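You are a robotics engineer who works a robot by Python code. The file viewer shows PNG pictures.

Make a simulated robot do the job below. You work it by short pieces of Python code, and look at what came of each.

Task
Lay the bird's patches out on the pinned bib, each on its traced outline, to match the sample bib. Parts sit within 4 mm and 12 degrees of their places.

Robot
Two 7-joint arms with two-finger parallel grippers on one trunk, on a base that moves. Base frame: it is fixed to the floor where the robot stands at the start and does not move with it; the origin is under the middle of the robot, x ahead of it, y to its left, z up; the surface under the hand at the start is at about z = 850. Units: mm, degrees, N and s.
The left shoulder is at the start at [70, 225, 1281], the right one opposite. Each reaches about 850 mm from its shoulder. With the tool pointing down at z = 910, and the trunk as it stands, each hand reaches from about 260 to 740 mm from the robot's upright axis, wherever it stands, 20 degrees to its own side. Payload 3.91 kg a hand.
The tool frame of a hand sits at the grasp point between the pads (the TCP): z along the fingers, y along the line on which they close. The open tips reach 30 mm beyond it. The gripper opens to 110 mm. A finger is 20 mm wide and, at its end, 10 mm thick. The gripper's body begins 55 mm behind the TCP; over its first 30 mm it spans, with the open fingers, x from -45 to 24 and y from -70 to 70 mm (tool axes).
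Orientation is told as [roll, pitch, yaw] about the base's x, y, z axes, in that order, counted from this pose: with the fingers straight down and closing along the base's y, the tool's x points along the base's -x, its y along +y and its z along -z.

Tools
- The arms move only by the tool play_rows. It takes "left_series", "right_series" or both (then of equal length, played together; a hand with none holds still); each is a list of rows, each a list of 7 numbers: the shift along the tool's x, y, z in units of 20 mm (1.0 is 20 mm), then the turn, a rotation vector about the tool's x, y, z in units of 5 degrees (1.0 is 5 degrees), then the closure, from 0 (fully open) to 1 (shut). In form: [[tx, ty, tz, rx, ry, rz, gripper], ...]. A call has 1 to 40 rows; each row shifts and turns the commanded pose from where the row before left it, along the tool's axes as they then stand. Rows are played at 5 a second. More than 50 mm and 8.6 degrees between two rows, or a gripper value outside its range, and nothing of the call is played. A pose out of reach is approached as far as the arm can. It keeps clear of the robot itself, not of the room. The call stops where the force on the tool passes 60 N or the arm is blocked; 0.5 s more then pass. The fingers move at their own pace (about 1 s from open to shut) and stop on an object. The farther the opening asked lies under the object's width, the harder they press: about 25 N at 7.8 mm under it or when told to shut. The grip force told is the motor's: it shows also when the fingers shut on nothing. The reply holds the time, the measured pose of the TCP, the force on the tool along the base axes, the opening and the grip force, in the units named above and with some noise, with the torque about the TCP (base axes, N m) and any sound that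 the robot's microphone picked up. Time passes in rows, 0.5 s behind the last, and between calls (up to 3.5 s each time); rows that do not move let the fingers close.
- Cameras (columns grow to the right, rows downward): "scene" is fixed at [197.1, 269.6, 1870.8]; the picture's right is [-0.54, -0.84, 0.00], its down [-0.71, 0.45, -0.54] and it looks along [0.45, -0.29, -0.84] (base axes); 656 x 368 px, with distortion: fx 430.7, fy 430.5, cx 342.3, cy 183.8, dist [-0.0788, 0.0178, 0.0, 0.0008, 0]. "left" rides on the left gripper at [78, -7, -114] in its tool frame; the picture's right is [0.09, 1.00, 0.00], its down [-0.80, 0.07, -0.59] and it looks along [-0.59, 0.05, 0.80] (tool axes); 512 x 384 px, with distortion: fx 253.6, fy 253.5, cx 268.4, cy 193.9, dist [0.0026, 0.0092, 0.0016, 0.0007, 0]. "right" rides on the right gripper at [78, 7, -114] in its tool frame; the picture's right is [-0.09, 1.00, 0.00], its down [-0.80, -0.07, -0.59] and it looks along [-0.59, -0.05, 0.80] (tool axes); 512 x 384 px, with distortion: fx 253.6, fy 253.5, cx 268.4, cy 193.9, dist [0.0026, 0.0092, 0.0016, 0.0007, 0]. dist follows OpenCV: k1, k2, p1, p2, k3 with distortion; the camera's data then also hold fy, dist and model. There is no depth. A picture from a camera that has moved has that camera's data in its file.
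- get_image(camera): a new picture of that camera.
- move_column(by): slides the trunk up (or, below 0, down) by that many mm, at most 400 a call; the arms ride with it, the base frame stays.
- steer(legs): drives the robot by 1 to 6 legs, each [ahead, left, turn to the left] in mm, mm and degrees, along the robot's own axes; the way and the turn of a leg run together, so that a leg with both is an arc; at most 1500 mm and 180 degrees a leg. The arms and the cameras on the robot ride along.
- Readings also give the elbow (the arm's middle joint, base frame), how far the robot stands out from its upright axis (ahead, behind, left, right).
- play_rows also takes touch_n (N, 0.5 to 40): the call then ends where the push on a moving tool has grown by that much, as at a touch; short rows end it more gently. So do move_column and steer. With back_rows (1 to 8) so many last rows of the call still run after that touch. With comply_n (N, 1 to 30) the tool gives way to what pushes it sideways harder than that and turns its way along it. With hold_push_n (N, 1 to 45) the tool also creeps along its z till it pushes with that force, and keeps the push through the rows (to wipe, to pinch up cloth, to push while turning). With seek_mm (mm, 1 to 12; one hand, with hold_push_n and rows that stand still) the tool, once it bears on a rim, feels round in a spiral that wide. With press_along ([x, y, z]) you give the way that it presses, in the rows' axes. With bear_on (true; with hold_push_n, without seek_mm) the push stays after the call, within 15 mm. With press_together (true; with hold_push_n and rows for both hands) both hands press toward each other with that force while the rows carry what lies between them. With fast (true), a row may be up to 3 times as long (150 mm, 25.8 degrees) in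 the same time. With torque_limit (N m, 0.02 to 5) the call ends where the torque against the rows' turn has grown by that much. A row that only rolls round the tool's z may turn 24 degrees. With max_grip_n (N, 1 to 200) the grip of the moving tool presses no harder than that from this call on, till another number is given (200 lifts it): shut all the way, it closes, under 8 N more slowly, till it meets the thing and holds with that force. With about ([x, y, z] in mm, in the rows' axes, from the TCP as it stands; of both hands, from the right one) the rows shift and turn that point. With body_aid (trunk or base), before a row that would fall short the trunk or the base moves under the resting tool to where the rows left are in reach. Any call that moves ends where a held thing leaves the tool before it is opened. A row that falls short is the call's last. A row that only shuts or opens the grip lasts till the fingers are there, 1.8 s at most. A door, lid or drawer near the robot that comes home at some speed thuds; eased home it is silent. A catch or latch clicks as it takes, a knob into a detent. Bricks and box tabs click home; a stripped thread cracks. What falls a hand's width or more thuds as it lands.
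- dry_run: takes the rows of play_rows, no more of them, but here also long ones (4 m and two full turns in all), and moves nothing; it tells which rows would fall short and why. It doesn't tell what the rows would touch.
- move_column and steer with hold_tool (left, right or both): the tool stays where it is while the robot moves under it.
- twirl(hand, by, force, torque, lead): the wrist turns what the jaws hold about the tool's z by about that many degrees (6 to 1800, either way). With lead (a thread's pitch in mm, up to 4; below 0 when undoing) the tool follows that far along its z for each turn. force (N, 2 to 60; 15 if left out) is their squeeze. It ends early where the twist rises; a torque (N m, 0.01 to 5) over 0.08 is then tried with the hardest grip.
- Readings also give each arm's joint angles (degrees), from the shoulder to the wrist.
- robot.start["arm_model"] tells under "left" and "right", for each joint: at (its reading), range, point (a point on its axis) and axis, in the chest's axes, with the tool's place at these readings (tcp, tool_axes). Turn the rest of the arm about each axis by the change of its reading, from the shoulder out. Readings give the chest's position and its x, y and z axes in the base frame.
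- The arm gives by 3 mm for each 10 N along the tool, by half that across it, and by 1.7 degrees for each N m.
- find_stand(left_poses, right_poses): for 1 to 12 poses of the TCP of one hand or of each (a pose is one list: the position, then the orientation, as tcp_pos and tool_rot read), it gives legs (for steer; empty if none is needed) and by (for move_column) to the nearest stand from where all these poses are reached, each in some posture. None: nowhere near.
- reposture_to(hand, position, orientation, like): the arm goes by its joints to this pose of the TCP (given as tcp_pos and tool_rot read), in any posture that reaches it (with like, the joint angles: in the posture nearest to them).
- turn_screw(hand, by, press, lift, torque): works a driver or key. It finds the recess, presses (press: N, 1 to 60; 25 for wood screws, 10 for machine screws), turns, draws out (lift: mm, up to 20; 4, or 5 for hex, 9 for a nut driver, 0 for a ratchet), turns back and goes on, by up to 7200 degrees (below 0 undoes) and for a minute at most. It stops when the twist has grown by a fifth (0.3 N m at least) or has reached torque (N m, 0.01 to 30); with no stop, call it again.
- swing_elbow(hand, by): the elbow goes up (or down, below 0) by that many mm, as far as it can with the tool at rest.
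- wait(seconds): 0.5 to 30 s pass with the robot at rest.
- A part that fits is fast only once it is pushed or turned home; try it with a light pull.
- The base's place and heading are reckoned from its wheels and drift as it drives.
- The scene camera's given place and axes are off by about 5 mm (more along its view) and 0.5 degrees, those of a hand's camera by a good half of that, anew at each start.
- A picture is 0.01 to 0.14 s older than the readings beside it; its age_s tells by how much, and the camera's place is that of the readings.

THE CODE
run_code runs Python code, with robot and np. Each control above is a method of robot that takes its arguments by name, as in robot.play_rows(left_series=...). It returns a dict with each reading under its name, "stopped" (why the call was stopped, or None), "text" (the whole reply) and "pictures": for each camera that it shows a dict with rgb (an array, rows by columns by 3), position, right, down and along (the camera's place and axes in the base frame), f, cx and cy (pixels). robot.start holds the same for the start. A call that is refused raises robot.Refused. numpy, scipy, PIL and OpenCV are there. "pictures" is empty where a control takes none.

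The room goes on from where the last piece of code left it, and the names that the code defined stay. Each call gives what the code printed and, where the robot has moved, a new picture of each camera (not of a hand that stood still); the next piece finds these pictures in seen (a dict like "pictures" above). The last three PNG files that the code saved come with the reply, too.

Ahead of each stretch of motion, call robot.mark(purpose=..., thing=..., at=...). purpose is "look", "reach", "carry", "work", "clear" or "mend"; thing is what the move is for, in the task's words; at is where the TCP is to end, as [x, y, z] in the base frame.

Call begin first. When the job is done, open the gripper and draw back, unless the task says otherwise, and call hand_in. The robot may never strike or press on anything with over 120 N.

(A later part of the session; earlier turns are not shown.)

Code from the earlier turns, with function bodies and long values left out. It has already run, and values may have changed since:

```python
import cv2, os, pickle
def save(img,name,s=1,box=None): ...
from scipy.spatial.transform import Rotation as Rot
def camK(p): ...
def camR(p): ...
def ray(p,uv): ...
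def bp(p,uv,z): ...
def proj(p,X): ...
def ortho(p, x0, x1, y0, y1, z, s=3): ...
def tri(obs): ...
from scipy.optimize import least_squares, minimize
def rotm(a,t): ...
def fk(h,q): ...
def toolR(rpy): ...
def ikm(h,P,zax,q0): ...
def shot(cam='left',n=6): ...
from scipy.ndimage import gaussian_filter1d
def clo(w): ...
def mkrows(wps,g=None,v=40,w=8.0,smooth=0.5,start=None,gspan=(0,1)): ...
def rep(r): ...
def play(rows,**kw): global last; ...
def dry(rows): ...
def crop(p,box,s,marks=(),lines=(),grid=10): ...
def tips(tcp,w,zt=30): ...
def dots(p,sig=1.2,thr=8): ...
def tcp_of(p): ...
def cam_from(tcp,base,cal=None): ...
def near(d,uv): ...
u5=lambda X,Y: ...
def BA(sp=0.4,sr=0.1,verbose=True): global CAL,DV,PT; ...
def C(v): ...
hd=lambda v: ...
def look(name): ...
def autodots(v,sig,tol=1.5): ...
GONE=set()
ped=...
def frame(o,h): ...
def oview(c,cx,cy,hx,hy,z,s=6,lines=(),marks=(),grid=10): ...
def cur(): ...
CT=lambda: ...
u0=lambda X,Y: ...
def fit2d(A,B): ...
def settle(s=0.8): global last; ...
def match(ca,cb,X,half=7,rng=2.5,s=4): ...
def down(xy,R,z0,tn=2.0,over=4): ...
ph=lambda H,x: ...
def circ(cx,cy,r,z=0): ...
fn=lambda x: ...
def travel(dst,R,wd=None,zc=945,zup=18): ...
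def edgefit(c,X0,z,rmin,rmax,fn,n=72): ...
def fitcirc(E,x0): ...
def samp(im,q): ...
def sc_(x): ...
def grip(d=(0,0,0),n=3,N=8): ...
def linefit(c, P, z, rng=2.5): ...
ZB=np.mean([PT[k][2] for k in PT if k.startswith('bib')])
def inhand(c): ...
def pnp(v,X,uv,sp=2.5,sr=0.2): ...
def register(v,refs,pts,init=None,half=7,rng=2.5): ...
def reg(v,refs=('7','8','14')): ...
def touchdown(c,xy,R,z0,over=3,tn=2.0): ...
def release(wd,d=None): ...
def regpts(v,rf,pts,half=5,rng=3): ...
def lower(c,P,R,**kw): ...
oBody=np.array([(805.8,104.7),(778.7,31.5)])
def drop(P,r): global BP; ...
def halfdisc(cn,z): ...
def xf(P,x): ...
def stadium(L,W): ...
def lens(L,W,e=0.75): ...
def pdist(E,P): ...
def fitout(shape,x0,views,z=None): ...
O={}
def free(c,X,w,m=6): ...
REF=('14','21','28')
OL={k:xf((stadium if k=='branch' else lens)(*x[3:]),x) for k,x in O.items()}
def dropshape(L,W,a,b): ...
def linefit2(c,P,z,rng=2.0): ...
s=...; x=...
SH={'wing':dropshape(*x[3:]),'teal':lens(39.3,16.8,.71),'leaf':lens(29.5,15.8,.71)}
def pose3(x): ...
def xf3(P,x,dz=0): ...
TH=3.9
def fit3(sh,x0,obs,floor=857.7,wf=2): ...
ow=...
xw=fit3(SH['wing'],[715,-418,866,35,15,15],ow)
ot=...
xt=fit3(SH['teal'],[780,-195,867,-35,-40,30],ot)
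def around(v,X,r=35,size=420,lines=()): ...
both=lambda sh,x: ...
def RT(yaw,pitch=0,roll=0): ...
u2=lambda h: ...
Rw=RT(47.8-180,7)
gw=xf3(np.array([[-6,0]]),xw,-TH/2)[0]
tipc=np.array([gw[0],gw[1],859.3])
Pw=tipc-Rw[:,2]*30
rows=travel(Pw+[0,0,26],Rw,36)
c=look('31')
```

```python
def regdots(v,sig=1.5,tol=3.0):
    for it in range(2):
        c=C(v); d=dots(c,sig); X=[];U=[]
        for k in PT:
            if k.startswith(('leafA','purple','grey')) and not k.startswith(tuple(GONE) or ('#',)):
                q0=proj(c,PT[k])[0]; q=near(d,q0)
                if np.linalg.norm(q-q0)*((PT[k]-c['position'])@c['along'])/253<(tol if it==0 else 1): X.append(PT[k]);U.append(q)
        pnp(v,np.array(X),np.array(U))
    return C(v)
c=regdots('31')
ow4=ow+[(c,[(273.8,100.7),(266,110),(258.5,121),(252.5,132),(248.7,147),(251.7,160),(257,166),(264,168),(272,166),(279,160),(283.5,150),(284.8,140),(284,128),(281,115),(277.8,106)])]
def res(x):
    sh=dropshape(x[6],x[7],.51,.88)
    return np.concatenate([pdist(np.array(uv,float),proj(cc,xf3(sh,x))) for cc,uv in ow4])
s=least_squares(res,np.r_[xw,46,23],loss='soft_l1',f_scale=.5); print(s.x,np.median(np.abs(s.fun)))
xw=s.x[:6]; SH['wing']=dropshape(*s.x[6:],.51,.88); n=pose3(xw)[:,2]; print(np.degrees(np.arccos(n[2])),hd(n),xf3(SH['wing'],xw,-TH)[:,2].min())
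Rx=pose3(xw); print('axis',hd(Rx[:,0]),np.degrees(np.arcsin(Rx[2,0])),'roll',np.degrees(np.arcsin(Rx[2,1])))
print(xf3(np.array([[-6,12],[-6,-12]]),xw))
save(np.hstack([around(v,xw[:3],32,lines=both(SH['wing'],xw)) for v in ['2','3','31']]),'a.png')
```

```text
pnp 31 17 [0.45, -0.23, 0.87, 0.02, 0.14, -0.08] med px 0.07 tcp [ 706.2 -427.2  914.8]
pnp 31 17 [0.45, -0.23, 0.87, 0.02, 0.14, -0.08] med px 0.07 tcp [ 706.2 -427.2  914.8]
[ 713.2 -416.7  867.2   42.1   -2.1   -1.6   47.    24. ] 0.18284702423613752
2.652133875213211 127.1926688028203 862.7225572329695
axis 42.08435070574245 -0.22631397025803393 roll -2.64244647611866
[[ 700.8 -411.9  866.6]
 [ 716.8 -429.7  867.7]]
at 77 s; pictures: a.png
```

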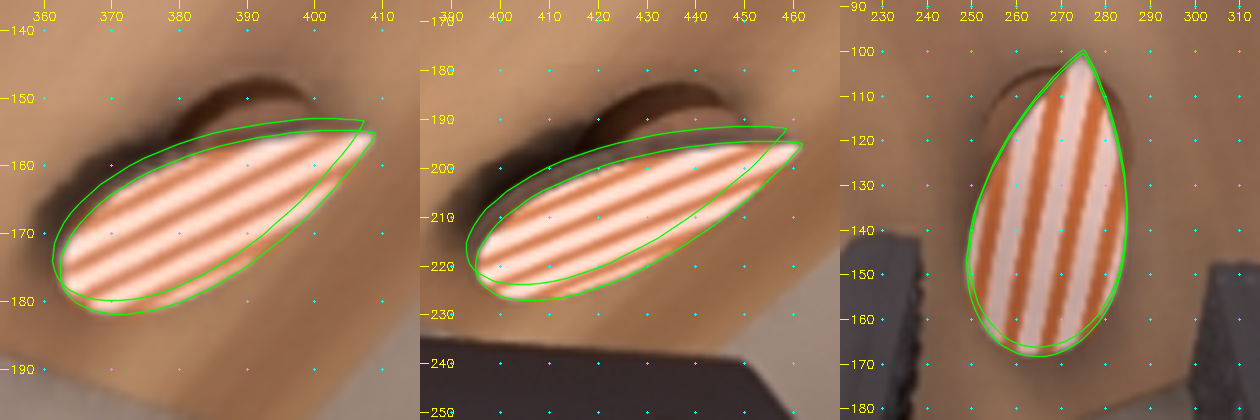

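```python
g=xw[:3]-8*u2(42.1)
play(mkrows([([g[0],g[1],902],42.1-180,6),([g[0],g[1],895],42.1-180,2.0)],smooth=0.01,start=c['T']))
look('32'); c=regdots('32'); print(g)
save(oview(c,g[0],g[1],40,40,867.7,8,lines=[xf3(SH['wing'],xw)]+tips(c['T'],39)),'a.png')
```

```text
t 79.4 stop None pos [707.7, -419.7, 893.7] rot [0.4, -0.1, -137.6] F [0.0, -0.3, 0.2] w 35.2 gf 0.3 q [87.6, 4.4, -116.3, 50.1, -67.0, 14.4, 31.7]
  >> left joints allow a turn about the tool's z of: [220.0, -160.0]
view 32 tcp [ 708.1 -418.7  892.6] [   0.4    0.2 -137.6]
pnp 32 17 [0.73, -1.22, 1.35, 0.01, 0.27, -0.09] med px 0.1 tcp [ 708.8 -419.9  894. ]
pnp 32 17 [0.73, -1.22, 1.35, 0.01, 0.27, -0.09] med px 0.1 tcp [ 708.8 -419.9  894. ]
[ 707.3 -422.1  867.2]
at 79 s; pictures: scene, left, a.png
```

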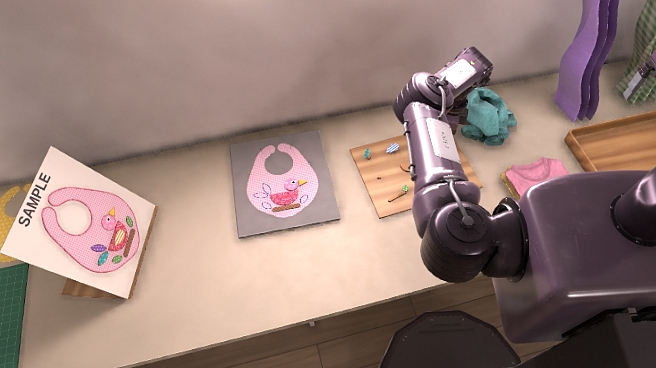

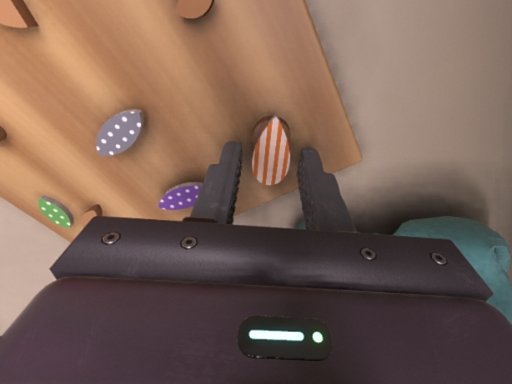

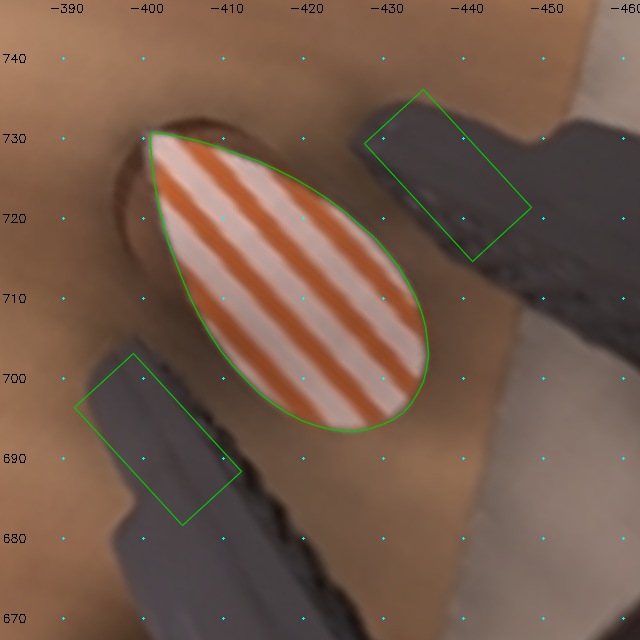

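```python
grip(n=6,N=8); c=look('33')
def edgesnap(c,P,z,fn,rng=2.0):
    T=np.roll(P,-1,0)-np.roll(P,1,0); N=np.c_[T[:,1],-T[:,0]]; N/=np.linalg.norm(N,axis=1)[:,None]
    out=[]; rr=np.arange(-rng,rng+.01,0.1)
    for p,n in zip(P,N):
        X=np.c_[p[:2]+rr[:,None]*n,np.full(len(rr),z)]; d=-gaussian_filter1d(fn(samp(c['rgb'],proj(c,X))),4,order=1); i=d.argmax()
        if 2<i<len(rr)-3: out.append(X[i])
    return np.array(out)
def fitflat(c,sh,x0,z,fn,rng=2.5):
    x=np.array(x0[:3],float)
    for it in range(3):
        E=edgesnap(c,xf(sh,x),z,fn,rng if it==0 else 1.5); s=least_squares(lambda x:pdist(E,xf(sh,x)),x,loss='cauchy',f_scale=0.3); x=s.x
    print('fit',np.round(x,2).tolist(),len(E),'mean out',round(np.median(s.fun),2),'mad',round(np.median(np.abs(s.fun)),2)); return x
zt=26.3; h=inhand(c)
xh=fitflat(h,SH['wing'],[-5.4,0,180],-zt,lambda v:v[:,0])
save(oview(h,-3,0,35,35,-zt,8,lines=[xf(SH['wing'],xh)]),'a.png')
def tcpfor(xh,xo):
    yw=xo[2]-xh[2]; return np.array(xo[:2])-rotm([0,0,1],np.radians(yw))[:2,:2]@np.array(xh[:2]),yw
print(tcpfor(xh,O['wing']))
```

```text
t 81.8 stop None pos [707.7, -420.2, 893.8] rot [0.2, -0.5, -137.7] F [-0.8, 0.8, 0.2] w 22.4 gf 7.4 q [87.5, 4.1, -116.3, 49.5, -67.1, 15.0, 31.3]
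  >> left joints allow a turn about the tool's z of: [220.0, -160.0]
view 33 tcp [ 706.9 -420.4  893.8] [   0.1   -0.3 -137.6]
fit [-6.15, 0.1, 179.01] 60 mean out -0.28 mad 0.31
(array([773.6,  69. ]), np.float64(-117.09880608339816))
at 82 s; pictures: scene, left, a.png
```

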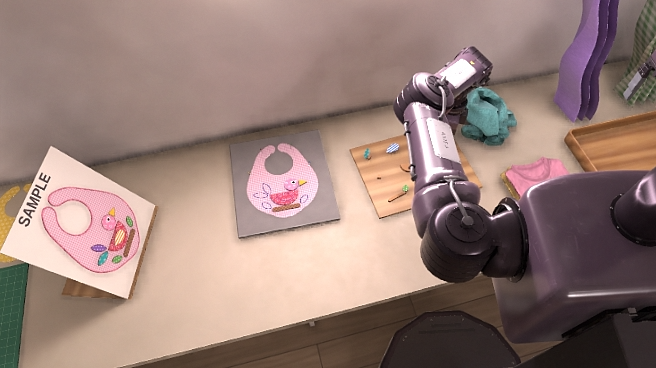

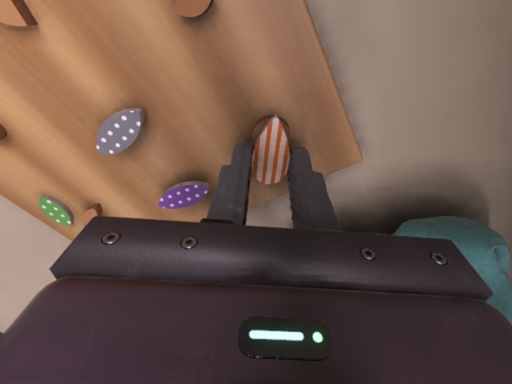

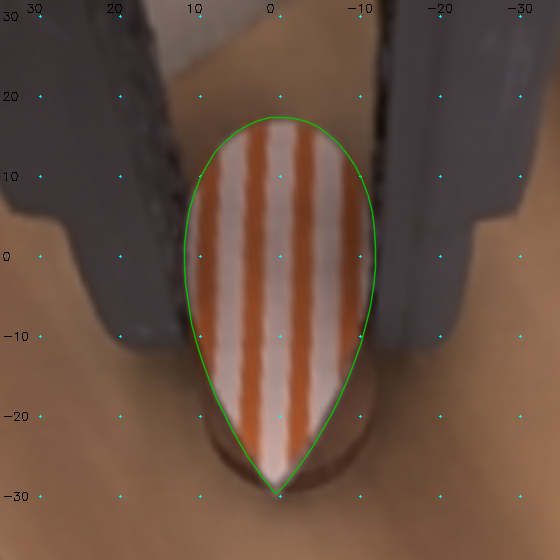

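```python
tg,yw=tcpfor(xh,O['wing']); tg=tg+[0.4,-0.1]
rows=travel([tg[0],tg[1],908],yw); dry(rows)
robot.mark(purpose="carry",thing="wing patch",at=[float(tg[0]),float(tg[1]),897])
play(rows); look('34')
for s_ in (-30,-15,0,15,30): drop(O['branch'][:2]+s_*u2(69.6)[:2],15)
c=reg('34',REF)
save(oview(inhand(c),-3,0,35,35,-zt,6,lines=[xf(SH['wing'],xh)]),'b.png')
save(oview(c,790,80,70,85,ZB+3.9,6,lines=list(OL.values())+[halfdisc(oBody,0)]),'a.png')
```

```text
17 every row is in reach
t 86.2 stop None pos [777.2, 68.2, 907.3] rot [0.2, 0.1, -117.4] F [-0.9, -0.4, -0.3] w 22.4 gf 7.4 q [100.2, 79.1, -123.0, 83.8, -66.9, 4.1, 7.7]
  >> left joints allow a turn about the tool's z of: [180.0, -160.0]
view 34 tcp [776.3  69.7 906.8] [   0.1    0.3 -117.3]
pnp 34 66 [0.53, -0.76, 0.47, -0.04, -0.11, 0.13] med px 0.04 tcp [776.8  69.  907.3]
pnp 34 67 [0.51, -0.75, 0.46, -0.05, -0.12, 0.13] med px 0.03 tcp [776.8  69.  907.3]
at 86 s; pictures: scene, left, b.png, a.png
```

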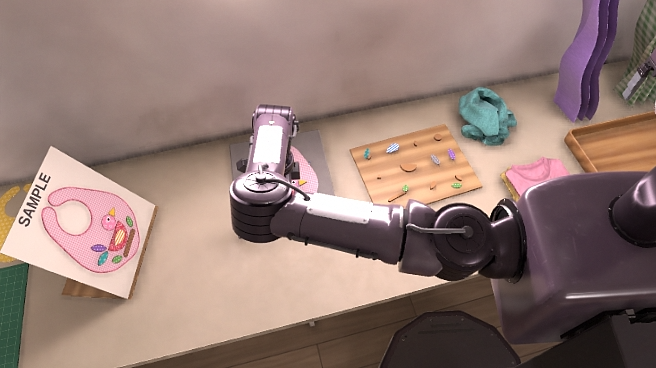

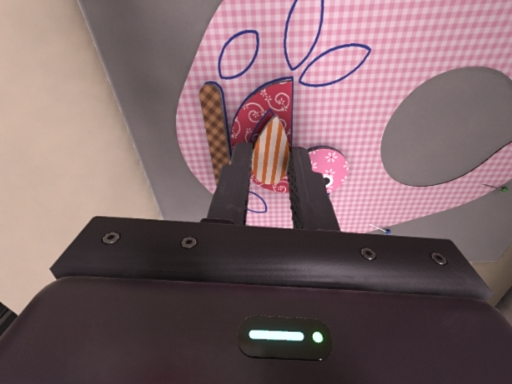

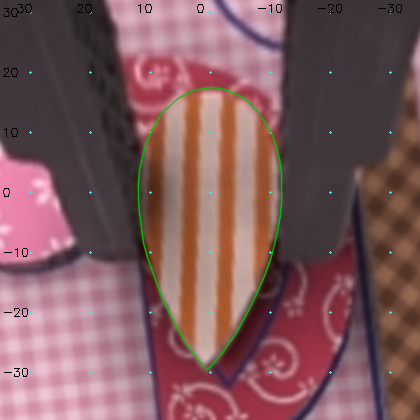

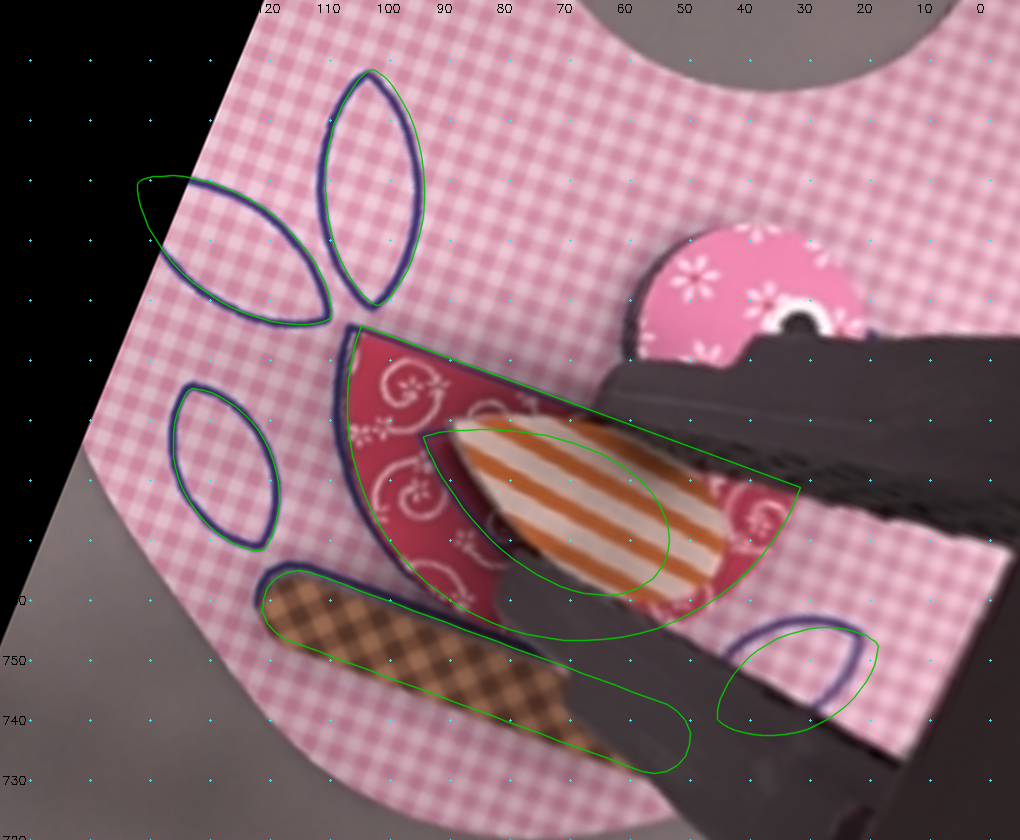

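```python
def hover(c,xy,R,z,tn=1.5):
    return play(mkrows([([xy[0],xy[1],z+3],R,2.5),([xy[0],xy[1],z],R,1.2)],start=c['T'],smooth=0.01),touch_n=tn)
hover(c,tg,yw,897.8,2.0)
REF=('21','28','34')
look('35'); c=reg('35',REF); print(tg)
xp=fitflat(C('4'),SH['teal'],[648,-400,-19],867.9,lambda v:v[:,2]-v[:,0])
xa=fitflat(C('3'),SH['leaf'],[559,-346.5,60],861.5,lambda v:v[:,1]-v[:,0])
save(oview(c,780,70,40,55,ZB+8.5,8,lines=list(OL.values())),'a.png')
save(np.hstack([oview(C('4'),648,-400,35,35,867.9,7,lines=[xf(SH['teal'],xp)]),oview(C('3'),565,-350,35,35,861.5,7,lines=[xf(SH['leaf'],xa),ped])]),'b.png')
```

```text
t 87.8 stop None pos [773.0, 68.2, 898.7] rot [0.0, -0.3, -117.4] F [0.0, 0.6, -1.2] w 22.4 gf 7.2 q [98.8, 78.8, -123.3, 83.5, -65.4, 4.8, 7.7]
  >> left joints allow a turn about the tool's z of: [180.0, -160.0]
view 35 tcp [772.6  68.9 898.9] [   0.    -0.3 -117.4]
pnp 35 104 [1.48, 0.01, -0.5, -0.04, -0.09, 0.15] med px 0.04 tcp [774.1  68.9 898.4]
pnp 35 103 [1.49, 0.0, -0.47, -0.03, -0.07, 0.15] med px 0.03 tcp [774.1  68.9 898.4]
[774.   68.9]
fit [645.45, -399.91, -19.12] 48 mean out 0.2 mad 0.2
fit [558.45, -346.15, 60.16] 48 mean out 0.11 mad 0.11
at 88 s; pictures: scene, left, a.png, b.png
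```

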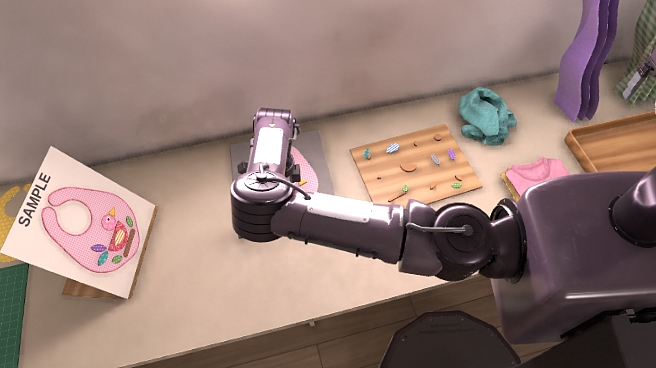

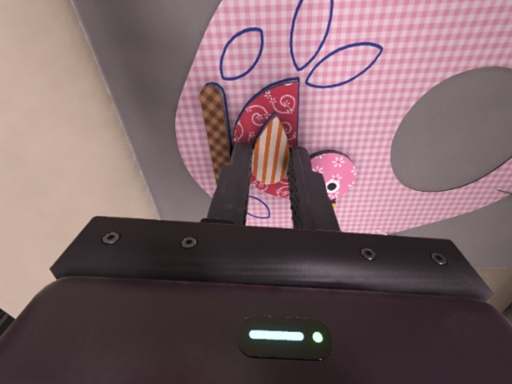

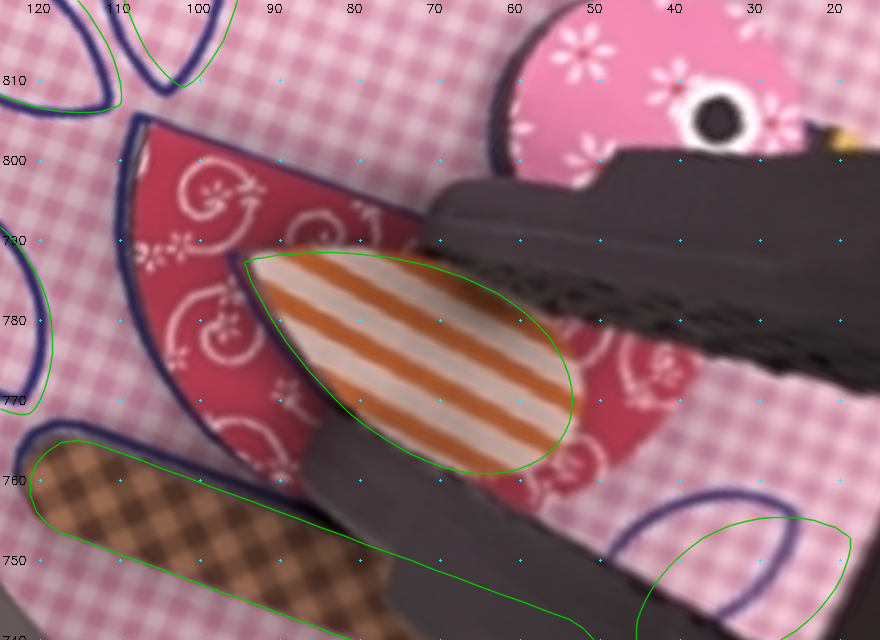

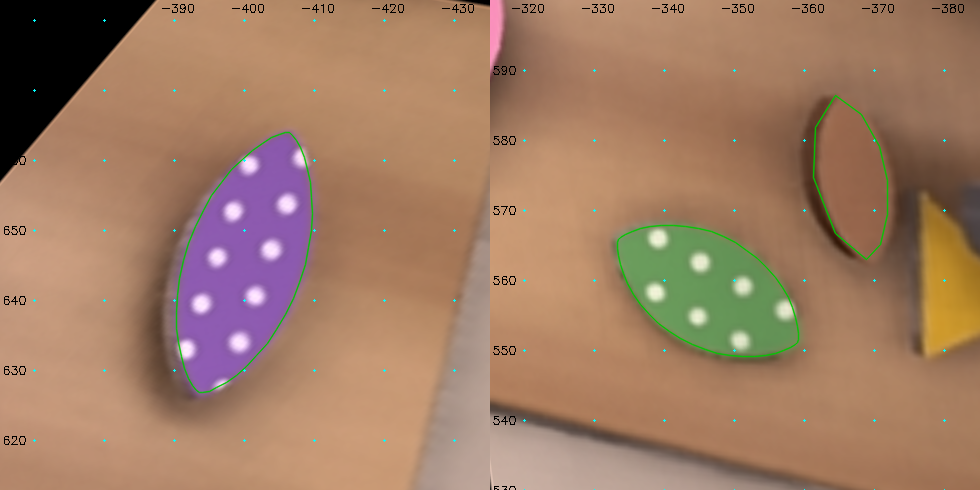

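```python
dry(travel([xp[0],xp[1],915],xp[2]+180,30))
robot.mark(purpose="clear",thing="wing patch",at=[774,69,918])
release(31)
look('36'); c=reg('36',REF)
save(oview(c,780,70,40,55,ZB+7.8,7,lines=list(OL.values())),'b.png')
robot.mark(purpose="reach",thing="purple tail feather patch",at=[float(xp[0]),float(xp[1]),894])
play(travel([xp[0],xp[1],915],xp[2]+180,31)); look('37'); c=regdots('37',1.7)
xp2=fitflat(c,SH['teal'],xp,867.9,lambda v:v[:,2]-v[:,0])
save(oview(c,xp[0],xp[1],40,40,867.9,7,lines=[xf(SH['teal'],xp)]+tips(c['T'],32)),'a.png')
```

```text
17 every row is in reach
t 88.8 stop None pos [772.9, 68.1, 898.5] rot [0.0, -0.4, -117.4] F [0.5, 0.4, -0.4] w 30.9 gf 0.1 q [98.8, 78.8, -123.3, 83.4, -65.4, 4.8, 7.7]
  >> left joints allow a turn about the tool's z of: [180.0, -160.0]
view 36 tcp [772.6  68.7 898.7] [  -0.1   -0.3 -117.4]
pnp 36 101 [1.46, 0.01, -0.46, -0.03, -0.07, 0.15] med px 0.04 tcp [774.   68.8 898.2]
pnp 36 99 [1.44, -0.0, -0.47, -0.02, -0.08, 0.16] med px 0.03 tcp [774.   68.7 898.2]
t 93.3 stop None pos [649.3, -400.4, 914.8] rot [0.1, -0.1, 161.1] F [0.8, -0.5, -0.4] w 30.9 gf 0.1 q [93.4, 12.0, -115.7, 73.7, -66.5, 9.9, -15.9]
  >> left joints allow a turn about the tool's z of: [170.0, -200.0]
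view 37 tcp [ 649.6 -399.   913.6] [  0.1   0.1 161.2]
pnp 37 10 [-0.14, -1.05, 1.7, -0.01, 0.03, -0.06] med px 0.11 tcp [ 649.4 -400.   915.4]
pnp 37 10 [-0.14, -1.05, 1.7, -0.01, 0.03, -0.06] med px 0.11 tcp [ 649.4 -400.   915.4]
fit [646.07, -400.31, -18.91] 48 mean out 0.2 mad 0.2
at 93 s; pictures: scene, left, b.png, a.png
```

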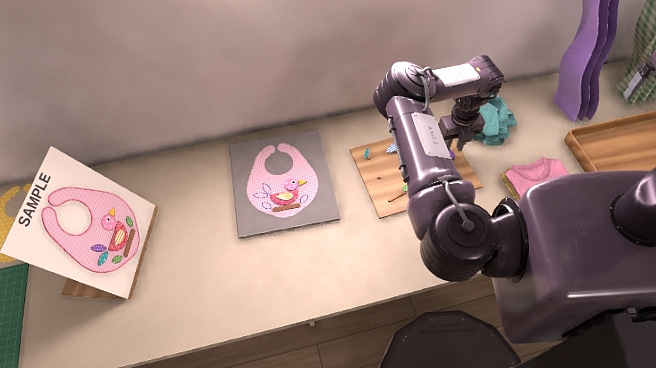

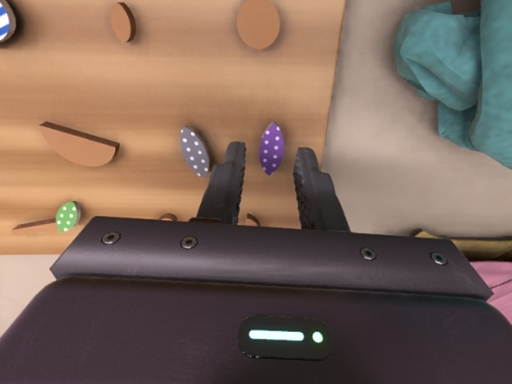

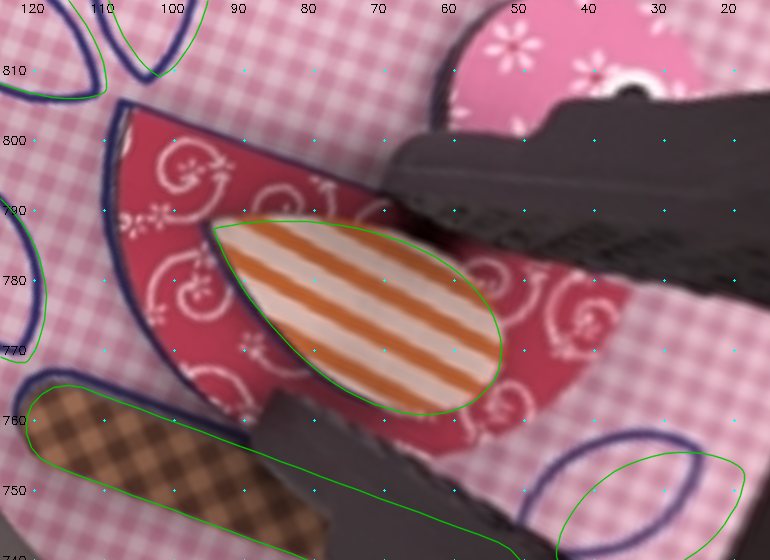

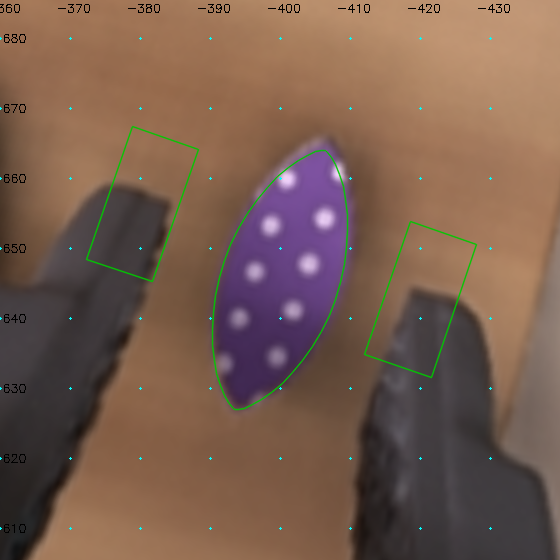

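```python
g=xp2[:2]+2.5*u2(-19)[:2]
lower(c,[g[0],g[1],895.3],161)
look('38'); c=regdots('38',1.9)
d=np.r_[g,894.1]-c['T'][0]; print(d); d=d-u2(-19)*(d@u2(-19))
assert np.abs(d).max()<3.5
xp3=fitflat(c,SH['teal'],xp2,867.9,lambda v:v[:,2]-v[:,0]); assert np.abs(xp3-xp2).max()<1.5
grip(d if np.abs(d).max()>0.8 else (0,0,0),n=6,N=8); c=look('39'); h=inhand(c)
xh=fitflat(h,SH['teal'],[2.5,0,180],-26.2,lambda v:v[:,2]-v[:,1])
save(oview(h,0,0,30,30,-26.2,8,lines=[xf(SH['teal'],xh)]),'a.png')
```

```text
t 94.9 stop None pos [648.2, -401.8, 893.5] rot [0.0, -0.1, 161.1] F [-0.9, 0.6, -0.4] w 30.9 gf 0.1 q [91.0, 11.0, -116.5, 71.7, -64.9, 8.9, -16.4]
  >> left joints allow a turn about the tool's z of: [170.0, -200.0]
view 38 tcp [ 648.  -399.8  895.2] [ -0.    0.1 161.2]
pnp 38 10 [-0.08, -1.46, -0.77, -0.04, 0.05, -0.09] med px 0.11 tcp [ 647.9 -401.2  894.4]
pnp 38 10 [-0.08, -1.46, -0.77, -0.04, 0.05, -0.09] med px 0.11 tcp [ 647.9 -401.2  894.4]
[ 0.5  0.1 -0.3]
fit [646.1, -400.35, -19.02] 48 mean out 0.2 mad 0.2
t 97.5 stop None pos [648.3, -401.6, 893.8] rot [-0.3, -0.3, 161.2] F [-0.4, 0.5, 0.3] w 16.3 gf 6.4 q [91.0, 10.7, -116.6, 71.2, -65.3, 9.2, -16.6]
  >> left joints allow a turn about the tool's z of: [170.0, -200.0]
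view 39 tcp [ 647.1 -400.2  894.5] [ -0.2  -0.1 161.2]
fit [2.63, 0.04, 180.05] 48 mean out 0.1 mad 0.1
at 98 s; pictures: scene, left, a.png
```

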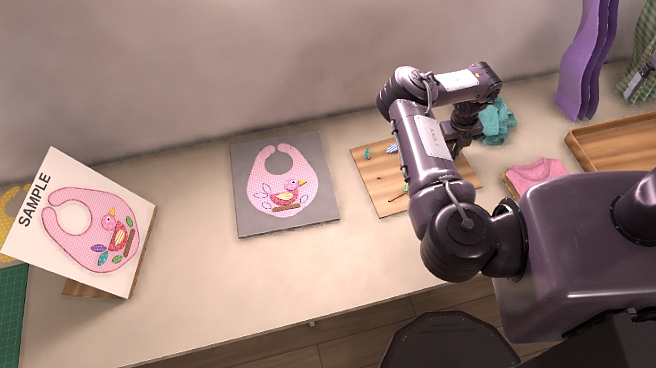

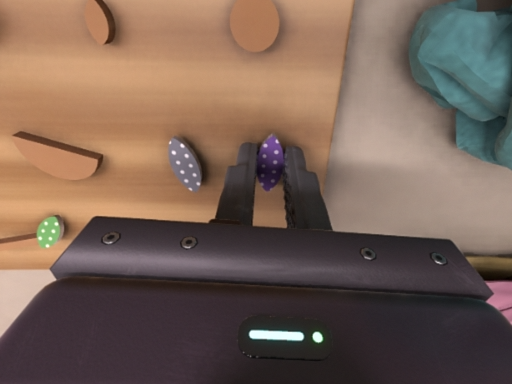

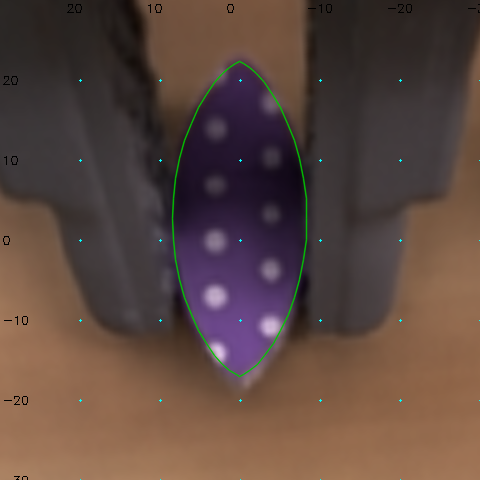

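```python
O['purple']=fitout(lens,O['purple'],['14','34','35']); OL['purple']=xf(lens(*O['purple'][3:]),O['purple'])
tg,yw=tcpfor(xh,O['purple'])
rows=travel([tg[0],tg[1],904],yw); dry(rows)
robot.mark(purpose="carry",thing="purple tail feather patch",at=[float(tg[0]),float(tg[1]),893])
play(rows); look('40'); c=reg('40',('14','21','34')); h=inhand(c)
xh2=fitflat(h,SH['teal'],xh,-26.2,lambda v:-v[:,0]); print(tg,yw)
save(oview(c,830,100,60,70,ZB,6,lines=list(OL.values())),'a.png')
```

```text
131 [828.79, 102.46, 1.26, 39.65, 16.61, 0.74] 0.02
19 every row is in reach
t 102.5 stop None pos [833.8, 100.2, 904.1] rot [0.0, 0.0, -179.1] F [-0.4, -0.1, -0.1] w 16.3 gf 6.9 q [96.7, 70.0, -124.8, 64.3, -64.6, 14.0, -62.3]
  >> left joints allow a turn about the tool's z of: [110.0, -240.0]
view 40 tcp [833.1 100.3 903.6] [  -0.     0.2 -179.1]
pnp 40 90 [0.26, 0.31, -0.16, 0.05, 0.13, 0.11] med px 0.05 tcp [833.4 100.6 903.4]
pnp 40 90 [0.27, 0.31, -0.13, 0.06, 0.13, 0.11] med px 0.05 tcp [833.4 100.6 903.4]
fit [1.19, -0.22, 184.49] 46 mean out 0.01 mad 0.4
[831.4 102.6] -178.7901033966753
at 102 s; pictures: scene, left, a.png
```

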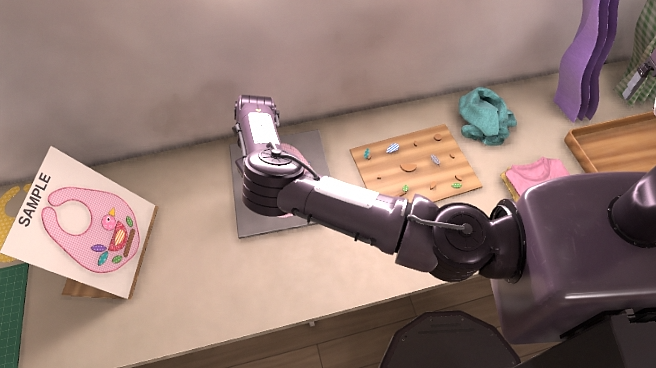

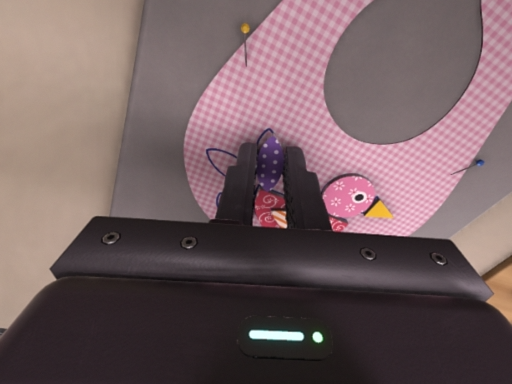

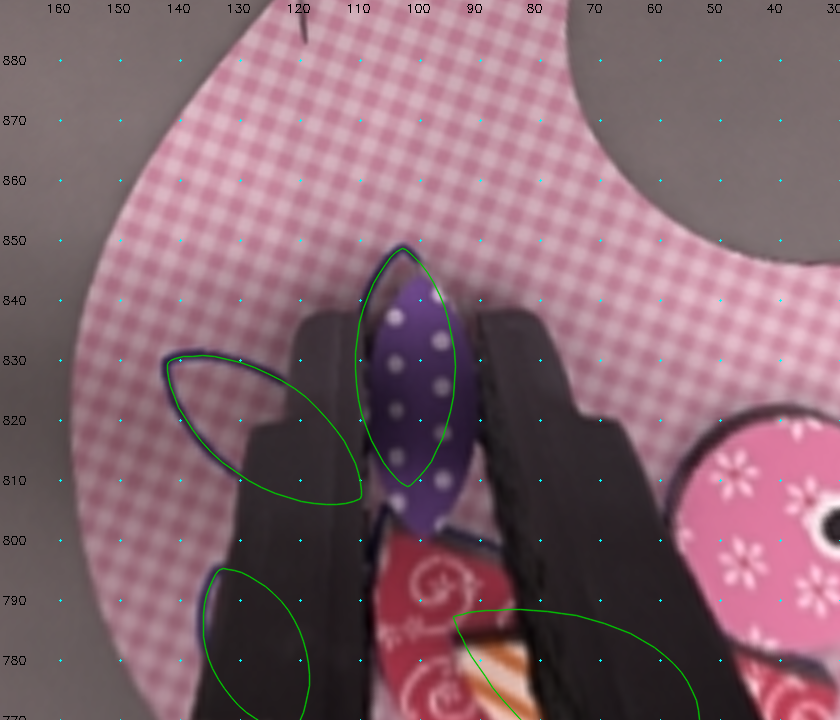

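```python
print(match(inhand(C('39')),h,np.array([0,0,-26.2]),6,3))
touchdown(c,tg,yw,ZB+30)
look('41'); c=reg('41',('14','34','40')); print(tg)
save(oview(c,825,105,35,45,ZB+4,7,lines=list(OL.values())),'a.png')
LD={'1':[(390.7,21.5),(394.8,15.7),(398.8,9.8),(403,3.6),(397,20.3),(401,14.5),(405.2,8.6)],
 '18':[(360.6,153.1),(369.4,157),(378.4,160.9),(387.4,164.8),(360.6,162),(369.2,165.7),(378,169.5)],
 '19':[(372.6,174.4),(383,179),(393.4,183.5),(404,188),(372.3,184),(382.4,188.4),(392.6,192.8)],
 '25':[(345.8,86),(353.8,94.8),(362,103.7),(370.2,112.5),(340.6,99.2),(348.7,108),(356.6,116.3)],
 '26':[(354.7,96.7),(363.6,106.3),(372.6,115.8),(381.6,125.3),(348.8,111.1),(357.6,120.2),(366.3,129.4)]}
for v in LD:
    d=dots(C(v),{'1':1.1,'18':1.5,'19':1.6,'25':1.9,'26':2.0}[v]); LD[v]=np.array([near(d,q) if np.linalg.norm(near(d,q)-q)<1 else q for q in LD[v]])
Ra=rotm([0,0,1],np.radians(xa[2]))[:2,:2]
dl=np.array([(PT[k][:2]-xa[:2])@Ra for k in ['leafA13','leafA10','leafA9','leafA6','leafA3','leafA1','leafA0']]); print(dl)
dm=dl[[3,2,1,0,6,5,4]]
for v in LD:
    for name,dd,h0 in (('a',dl,-47),('b',dm,133)):
        s=least_squares(lambda x:(proj(C(v),xf3(dd,x))-LD[v]).ravel(),[625,-216,865,h0,0,15]); n=pose3(s.x)[:,2]
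        if n[2]>0.5 and s.cost<2: print(v,name,s.x,'tilt',round(np.degrees(np.arccos(n[2])),1),round(hd(n),1),round(s.cost,3),xf3(SH['leaf'],s.x,-TH)[:,2].min().round(1))
print(np.array([tri([(C(v),LD[v][i]) for v in LD])[0] for i in range(7)]))
```

```text
(array([ -0.1,  -0. , -26.2]), np.float32(0.91270375))
t 104.7 stop stopped in row 8 (left hand): the force on the tool changed by as much as was asked; the commanded pose now lies on the row's line, as far along as the tool got pos [833.0, 101.5, 892.3] rot [0.0, 0.0, -179.1] F [-0.2, 0.7, 0.7] w 16.3 gf 6.1 q [95.0, 69.6, -124.8, 63.6, -63.0, 14.4, -62.1]
  >> left joints allow a turn about the tool's z of: [110.0, -240.0]
  >> stopped in row 8 (left hand): the force on the tool changed by as much as was asked; the commanded pose now lies on the row's line, as far along as the tool got
view 41 tcp [831.9 103.8 893. ] [  -0.     0.2 -179. ]
pnp 41 117 [0.14, -0.74, 0.34, 0.05, 0.1, 0.03] med px 0.03 tcp [832.1 103.  893.4]
pnp 41 117 [0.15, -0.74, 0.35, 0.05, 0.11, 0.02] med px 0.02 tcp [832.1 103.  893.4]
[831.4 102.6]
[[  9.8  -2.9]
 [  2.9  -3. ]
 [ -4.1  -3. ]
 [-11.1  -3.1]
 [  6.3   3.9]
 [ -0.7   4. ]
 [ -7.7   3.9]]
1 a [ 626.1 -217.8  866.1  -43.5    8.    22.5] tilt 23.8 -19.5 0.01 857.1
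18 a [ 626.2 -217.7  866.4  -43.6    6.7   22.9] tilt 23.9 -16.3 0.008 857.5
19 a [ 626.3 -218.5  867.   -43.2    5.8   23.7] tilt 24.4 -13.9 0.013 858.1
25 a [ 627.5 -217.9  867.2  -43.5    7.6   24.1] tilt 25.3 -17.4 0.016 858.0
26 a [ 627.5 -217.8  866.8  -43.6    6.5   22.6] tilt 23.5 -16.0 0.018 857.9
[[ 630.9 -225.8  861.9]
 [ 626.3 -221.2  864.4]
 [ 621.7 -216.5  867. ]
 [ 617.1 -211.9  869.6]
 [ 633.2 -218.3  861.8]
 [ 628.5 -213.6  864.3]
 [ 624.  -208.9  867. ]]
at 105 s; pictures: scene, left, a.png
```

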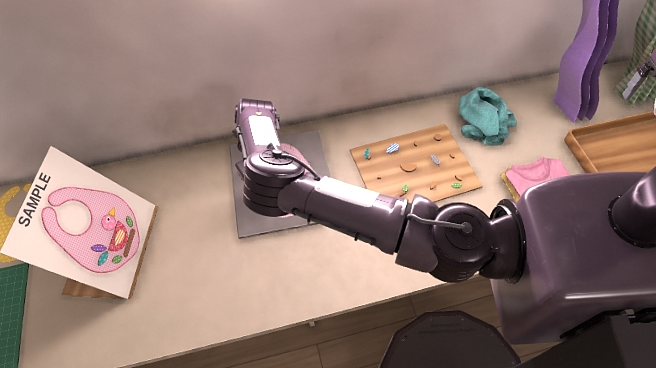

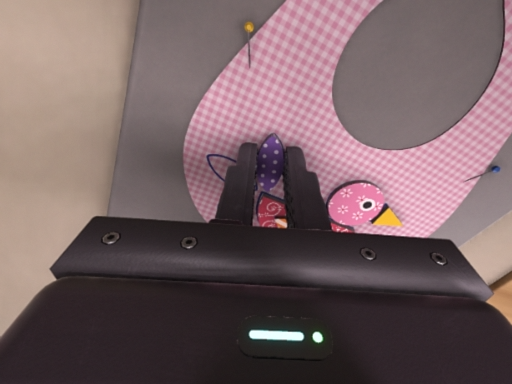

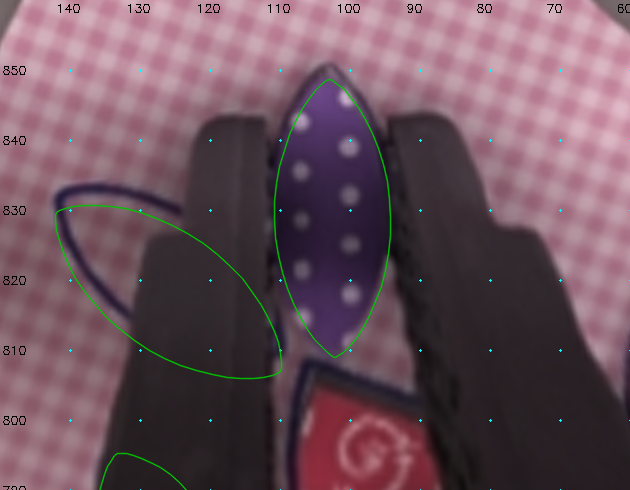

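```python
print(frame(xa,xa[2])(ped))
g=xa[:2]+5.5*u2(xa[2])[:2]
dry(travel([g[0],g[1],905],xa[2]-180,26))
robot.mark(purpose="clear",thing="purple tail feather patch",at=[831,102,915])
release(25)
look('42'); c=reg('42',('14','34','40'))
save(oview(c,825,105,35,45,ZB+3.9,6,lines=list(OL.values())),'b.png')
GONE.add('purple')
robot.mark(purpose="reach",thing="leaf patch",at=[float(g[0]),float(g[1]),888.5])
play(travel([g[0],g[1],905],xa[2]-180,25)); look('43'); c=regdots('43',1.8)
xa2=fitflat(c,SH['leaf'],xa,861.5,lambda v:v[:,1]-v[:,0]); print(g)
save(oview(c,g[0],g[1],40,40,861.5,8,lines=[xf(SH['leaf'],xa),ped]+tips(c['T'],26)),'a.png')
```

```text
[[-17.4 -15.2]
 [-18.  -18. ]
 [-16.9 -22.3]
 [-14.3 -26.4]
 [-11.  -30. ]
 [ -6.5 -32.8]
 [ -1.8 -33.3]
 [ -1.8 -27.9]
 [ -5.  -21.6]
 [-11.7 -16.2]]
18 every row is in reach
t 105.7 stop None pos [833.2, 101.5, 892.3] rot [0.0, 0.0, -179.1] F [0.3, 0.9, 1.7] w 25.2 gf 0.0 q [94.9, 69.6, -124.8, 63.5, -63.0, 14.5, -62.1]
  >> left joints allow a turn about the tool's z of: [110.0, -240.0]
view 42 tcp [832.1 103.8 893. ] [  -0.     0.1 -179. ]
pnp 42 110 [0.08, -0.68, 0.39, 0.06, 0.11, 0.03] med px 0.03 tcp [832.2 103.1 893.4]
pnp 42 110 [0.09, -0.68, 0.38, 0.05, 0.12, 0.02] med px 0.03 tcp [832.2 103.1 893.4]
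t 110.3 stop None pos [561.6, -343.2, 908.2] rot [-0.2, -0.1, -119.9] F [-0.3, 0.4, 0.3] w 25.1 gf 0.0 q [91.7, 22.1, -112.1, 99.6, -68.4, -2.0, 76.9]
  >> left joints allow a turn about the tool's z of: [260.0, -100.0]
view 43 tcp [ 561.3 -344.4  906.9] [  -0.2    0.1 -119.9]
pnp 43 15 [-0.28, 2.25, 0.83, 0.01, 0.05, 0.19] med px 0.03 tcp [ 561.  -342.2  907.7]
pnp 43 15 [-0.28, 2.25, 0.83, 0.01, 0.05, 0.19] med px 0.03 tcp [ 561.  -342.2  907.7]
fit [558.48, -345.99, 60.58] 48 mean out 0.11 mad 0.11
[ 561.2 -341.4]
at 110 s; pictures: scene, left, b.png, a.png
```

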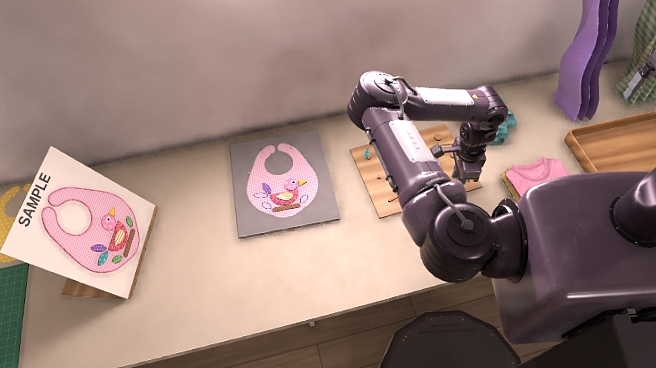

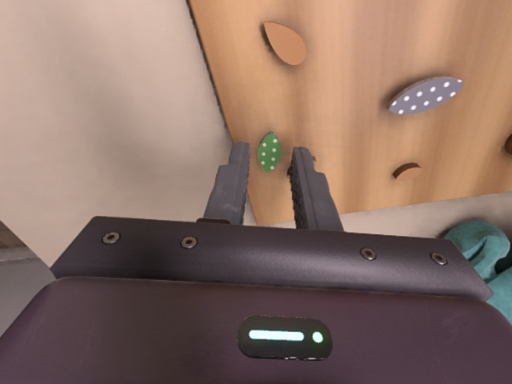

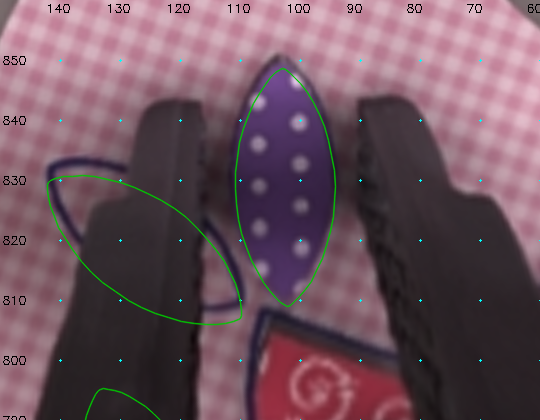

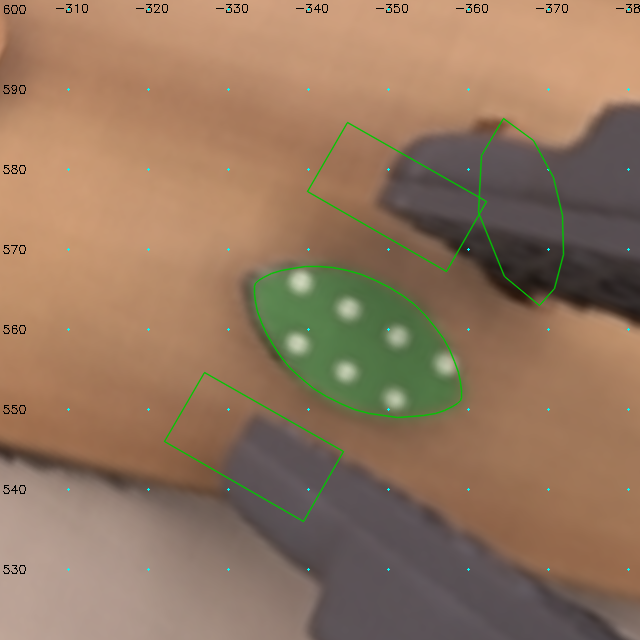

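```python
g=xa2[:2]+7.0*u2(60.4)[:2]+0.5*u2(150.4)[:2]
rows=mkrows([([g[0],g[1],897],60.4-180,2.5),([g[0],g[1],892],60.4-180,2.5),([g[0],g[1],885],60.4-180,1.2)],g=clo(21.5),start=c['T'],smooth=0.01)
play(rows,touch_n=2.0)
look('44'); c=regdots('44',1.9); print(g, frame(xa2,60.4)(c['T'][0]))
save(oview(c,g[0],g[1],40,40,861.5,8,lines=[xf(SH['leaf'],xa),ped]+tips(c['T'],22.5)),'a.png')
```

```text
t 113.5 stop stopped in row 14 (left hand): the force on the tool changed by as much as was asked; the commanded pose now lies on the row's line, as far along as the tool got pos [563.9, -341.5, 888.5] rot [0.0, -0.5, -119.9] F [0.5, -0.2, -0.2] w 22.3 gf 0.0 q [89.5, 22.3, -113.2, 98.4, -66.3, -4.0, 75.4]
  >> left joints allow a turn about the tool's z of: [260.0, -100.0]
  >> stopped in row 14 (left hand): the force on the tool changed by as much as was asked; the commanded pose now lies on the row's line, as far along as the tool got
view 44 tcp [ 563.4 -340.   888. ] [   0.1   -0.2 -119.9]
pnp 44 15 [-0.86, 0.06, 0.43, 0.0, 0.07, 0.16] med px 0.05 tcp [ 562.5 -340.   888.4]
pnp 44 15 [-0.86, 0.06, 0.43, 0.0, 0.07, 0.16] med px 0.05 tcp [ 562.5 -340.   888.4]
[ 561.5 -339.7] [[ 7.2 -0.5]]
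at 114 s; pictures: scene, left, a.png
```

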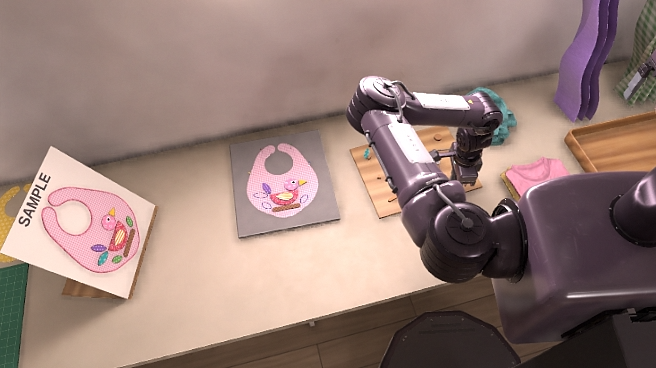

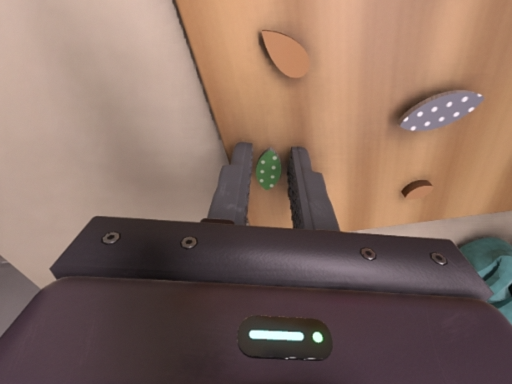

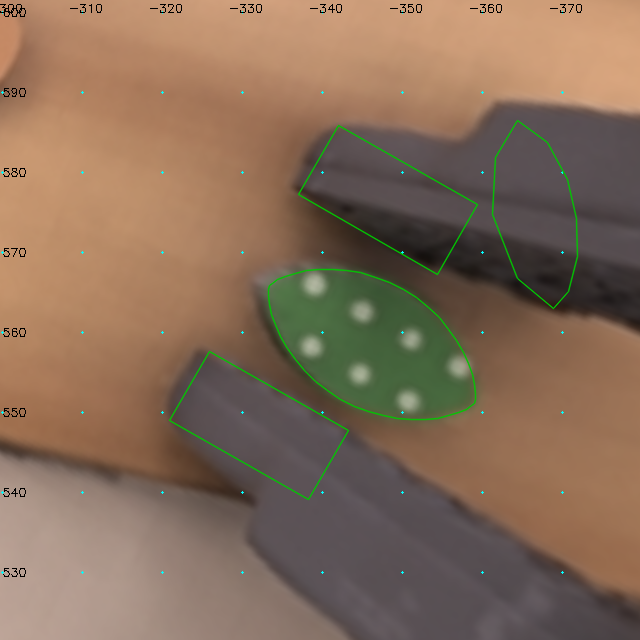

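```python
grip(n=5,N=8); c=look('45'); h=inhand(c)
grn=lambda v:v[:,1]-v[:,0]
xh=fitflat(h,SH['leaf'],[7.2,0,180],-26.5,grn)
tg,yw=tcpfor(xh,O['leafL']); print(tg,yw)
def fitbody(c):
    sh=halfdisc(np.array([[39.5,0],[-39.5,0]]),0)[:,:2]; sh=np.r_[sh,np.c_[np.linspace(-39.5,39.5,28)[1:-1],np.zeros(26)]]
    SH['body']=sh; return fitflat(c,sh,[791.5,68.3,69.6],ZB+3.9,lambda v:v[:,0]-1.5*v[:,1])
xb=fitbody(C('30'))
def clear(T,w):
    out=[]
    for t in tips(T,w):
        E=np.vstack([np.linspace(t[i],t[i-1],15) for i in range(4)]); out.append([round(pdist(E,P).min(),1) for P in (xf(SH['body'],xb),OL['branch']+[-1,0,0],OL['purple'])])
    return out
for wv in (16,19,21): print(wv,clear((np.r_[tg,893],RT(yw)),wv))
save(oview(h,0,0,30,30,-26.5,8,lines=[xf(SH['leaf'],xh)]),'a.png')
save(oview(C('30'),785,115,35,45,ZB+3.9,8,lines=[OL['leafL'],xf(SH['body'],xb)]+tips((np.r_[tg,893],RT(yw)),20)),'b.png')
```

```text
t 115.5 stop None pos [561.6, -341.6, 889.2] rot [0.2, -0.3, -119.4] F [0.3, 0.1, -0.3] w 15.2 gf 6.9 q [89.4, 22.1, -113.1, 98.4, -66.5, -4.3, 76.2]
  >> left joints allow a turn about the tool's z of: [260.0, -100.0]
view 45 tcp [ 560.7 -340.6  889.4] [   0.3   -0.1 -119.4]
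fit [6.39, 0.02, 180.53] 48 mean out 0.05 mad 0.11
[787.6 129.8] -156.68822770742818
fit [791.53, 68.79, 70.06] 66 mean out -0.14 mad 0.24
16 [[np.float64(27.0), np.float64(18.9), np.float64(40.0)], [np.float64(1.5), np.float64(17.9), np.float64(14.4)]]
19 [[np.float64(28.5), np.float64(19.6), np.float64(41.5)], [np.float64(0.1), np.float64(18.3), np.float64(12.9)]]
21 [[np.float64(29.5), np.float64(20.0), np.float64(42.5)], [np.float64(-0.9), np.float64(18.6), np.float64(12.0)]]
at 116 s; pictures: scene, left, a.png, b.png
```

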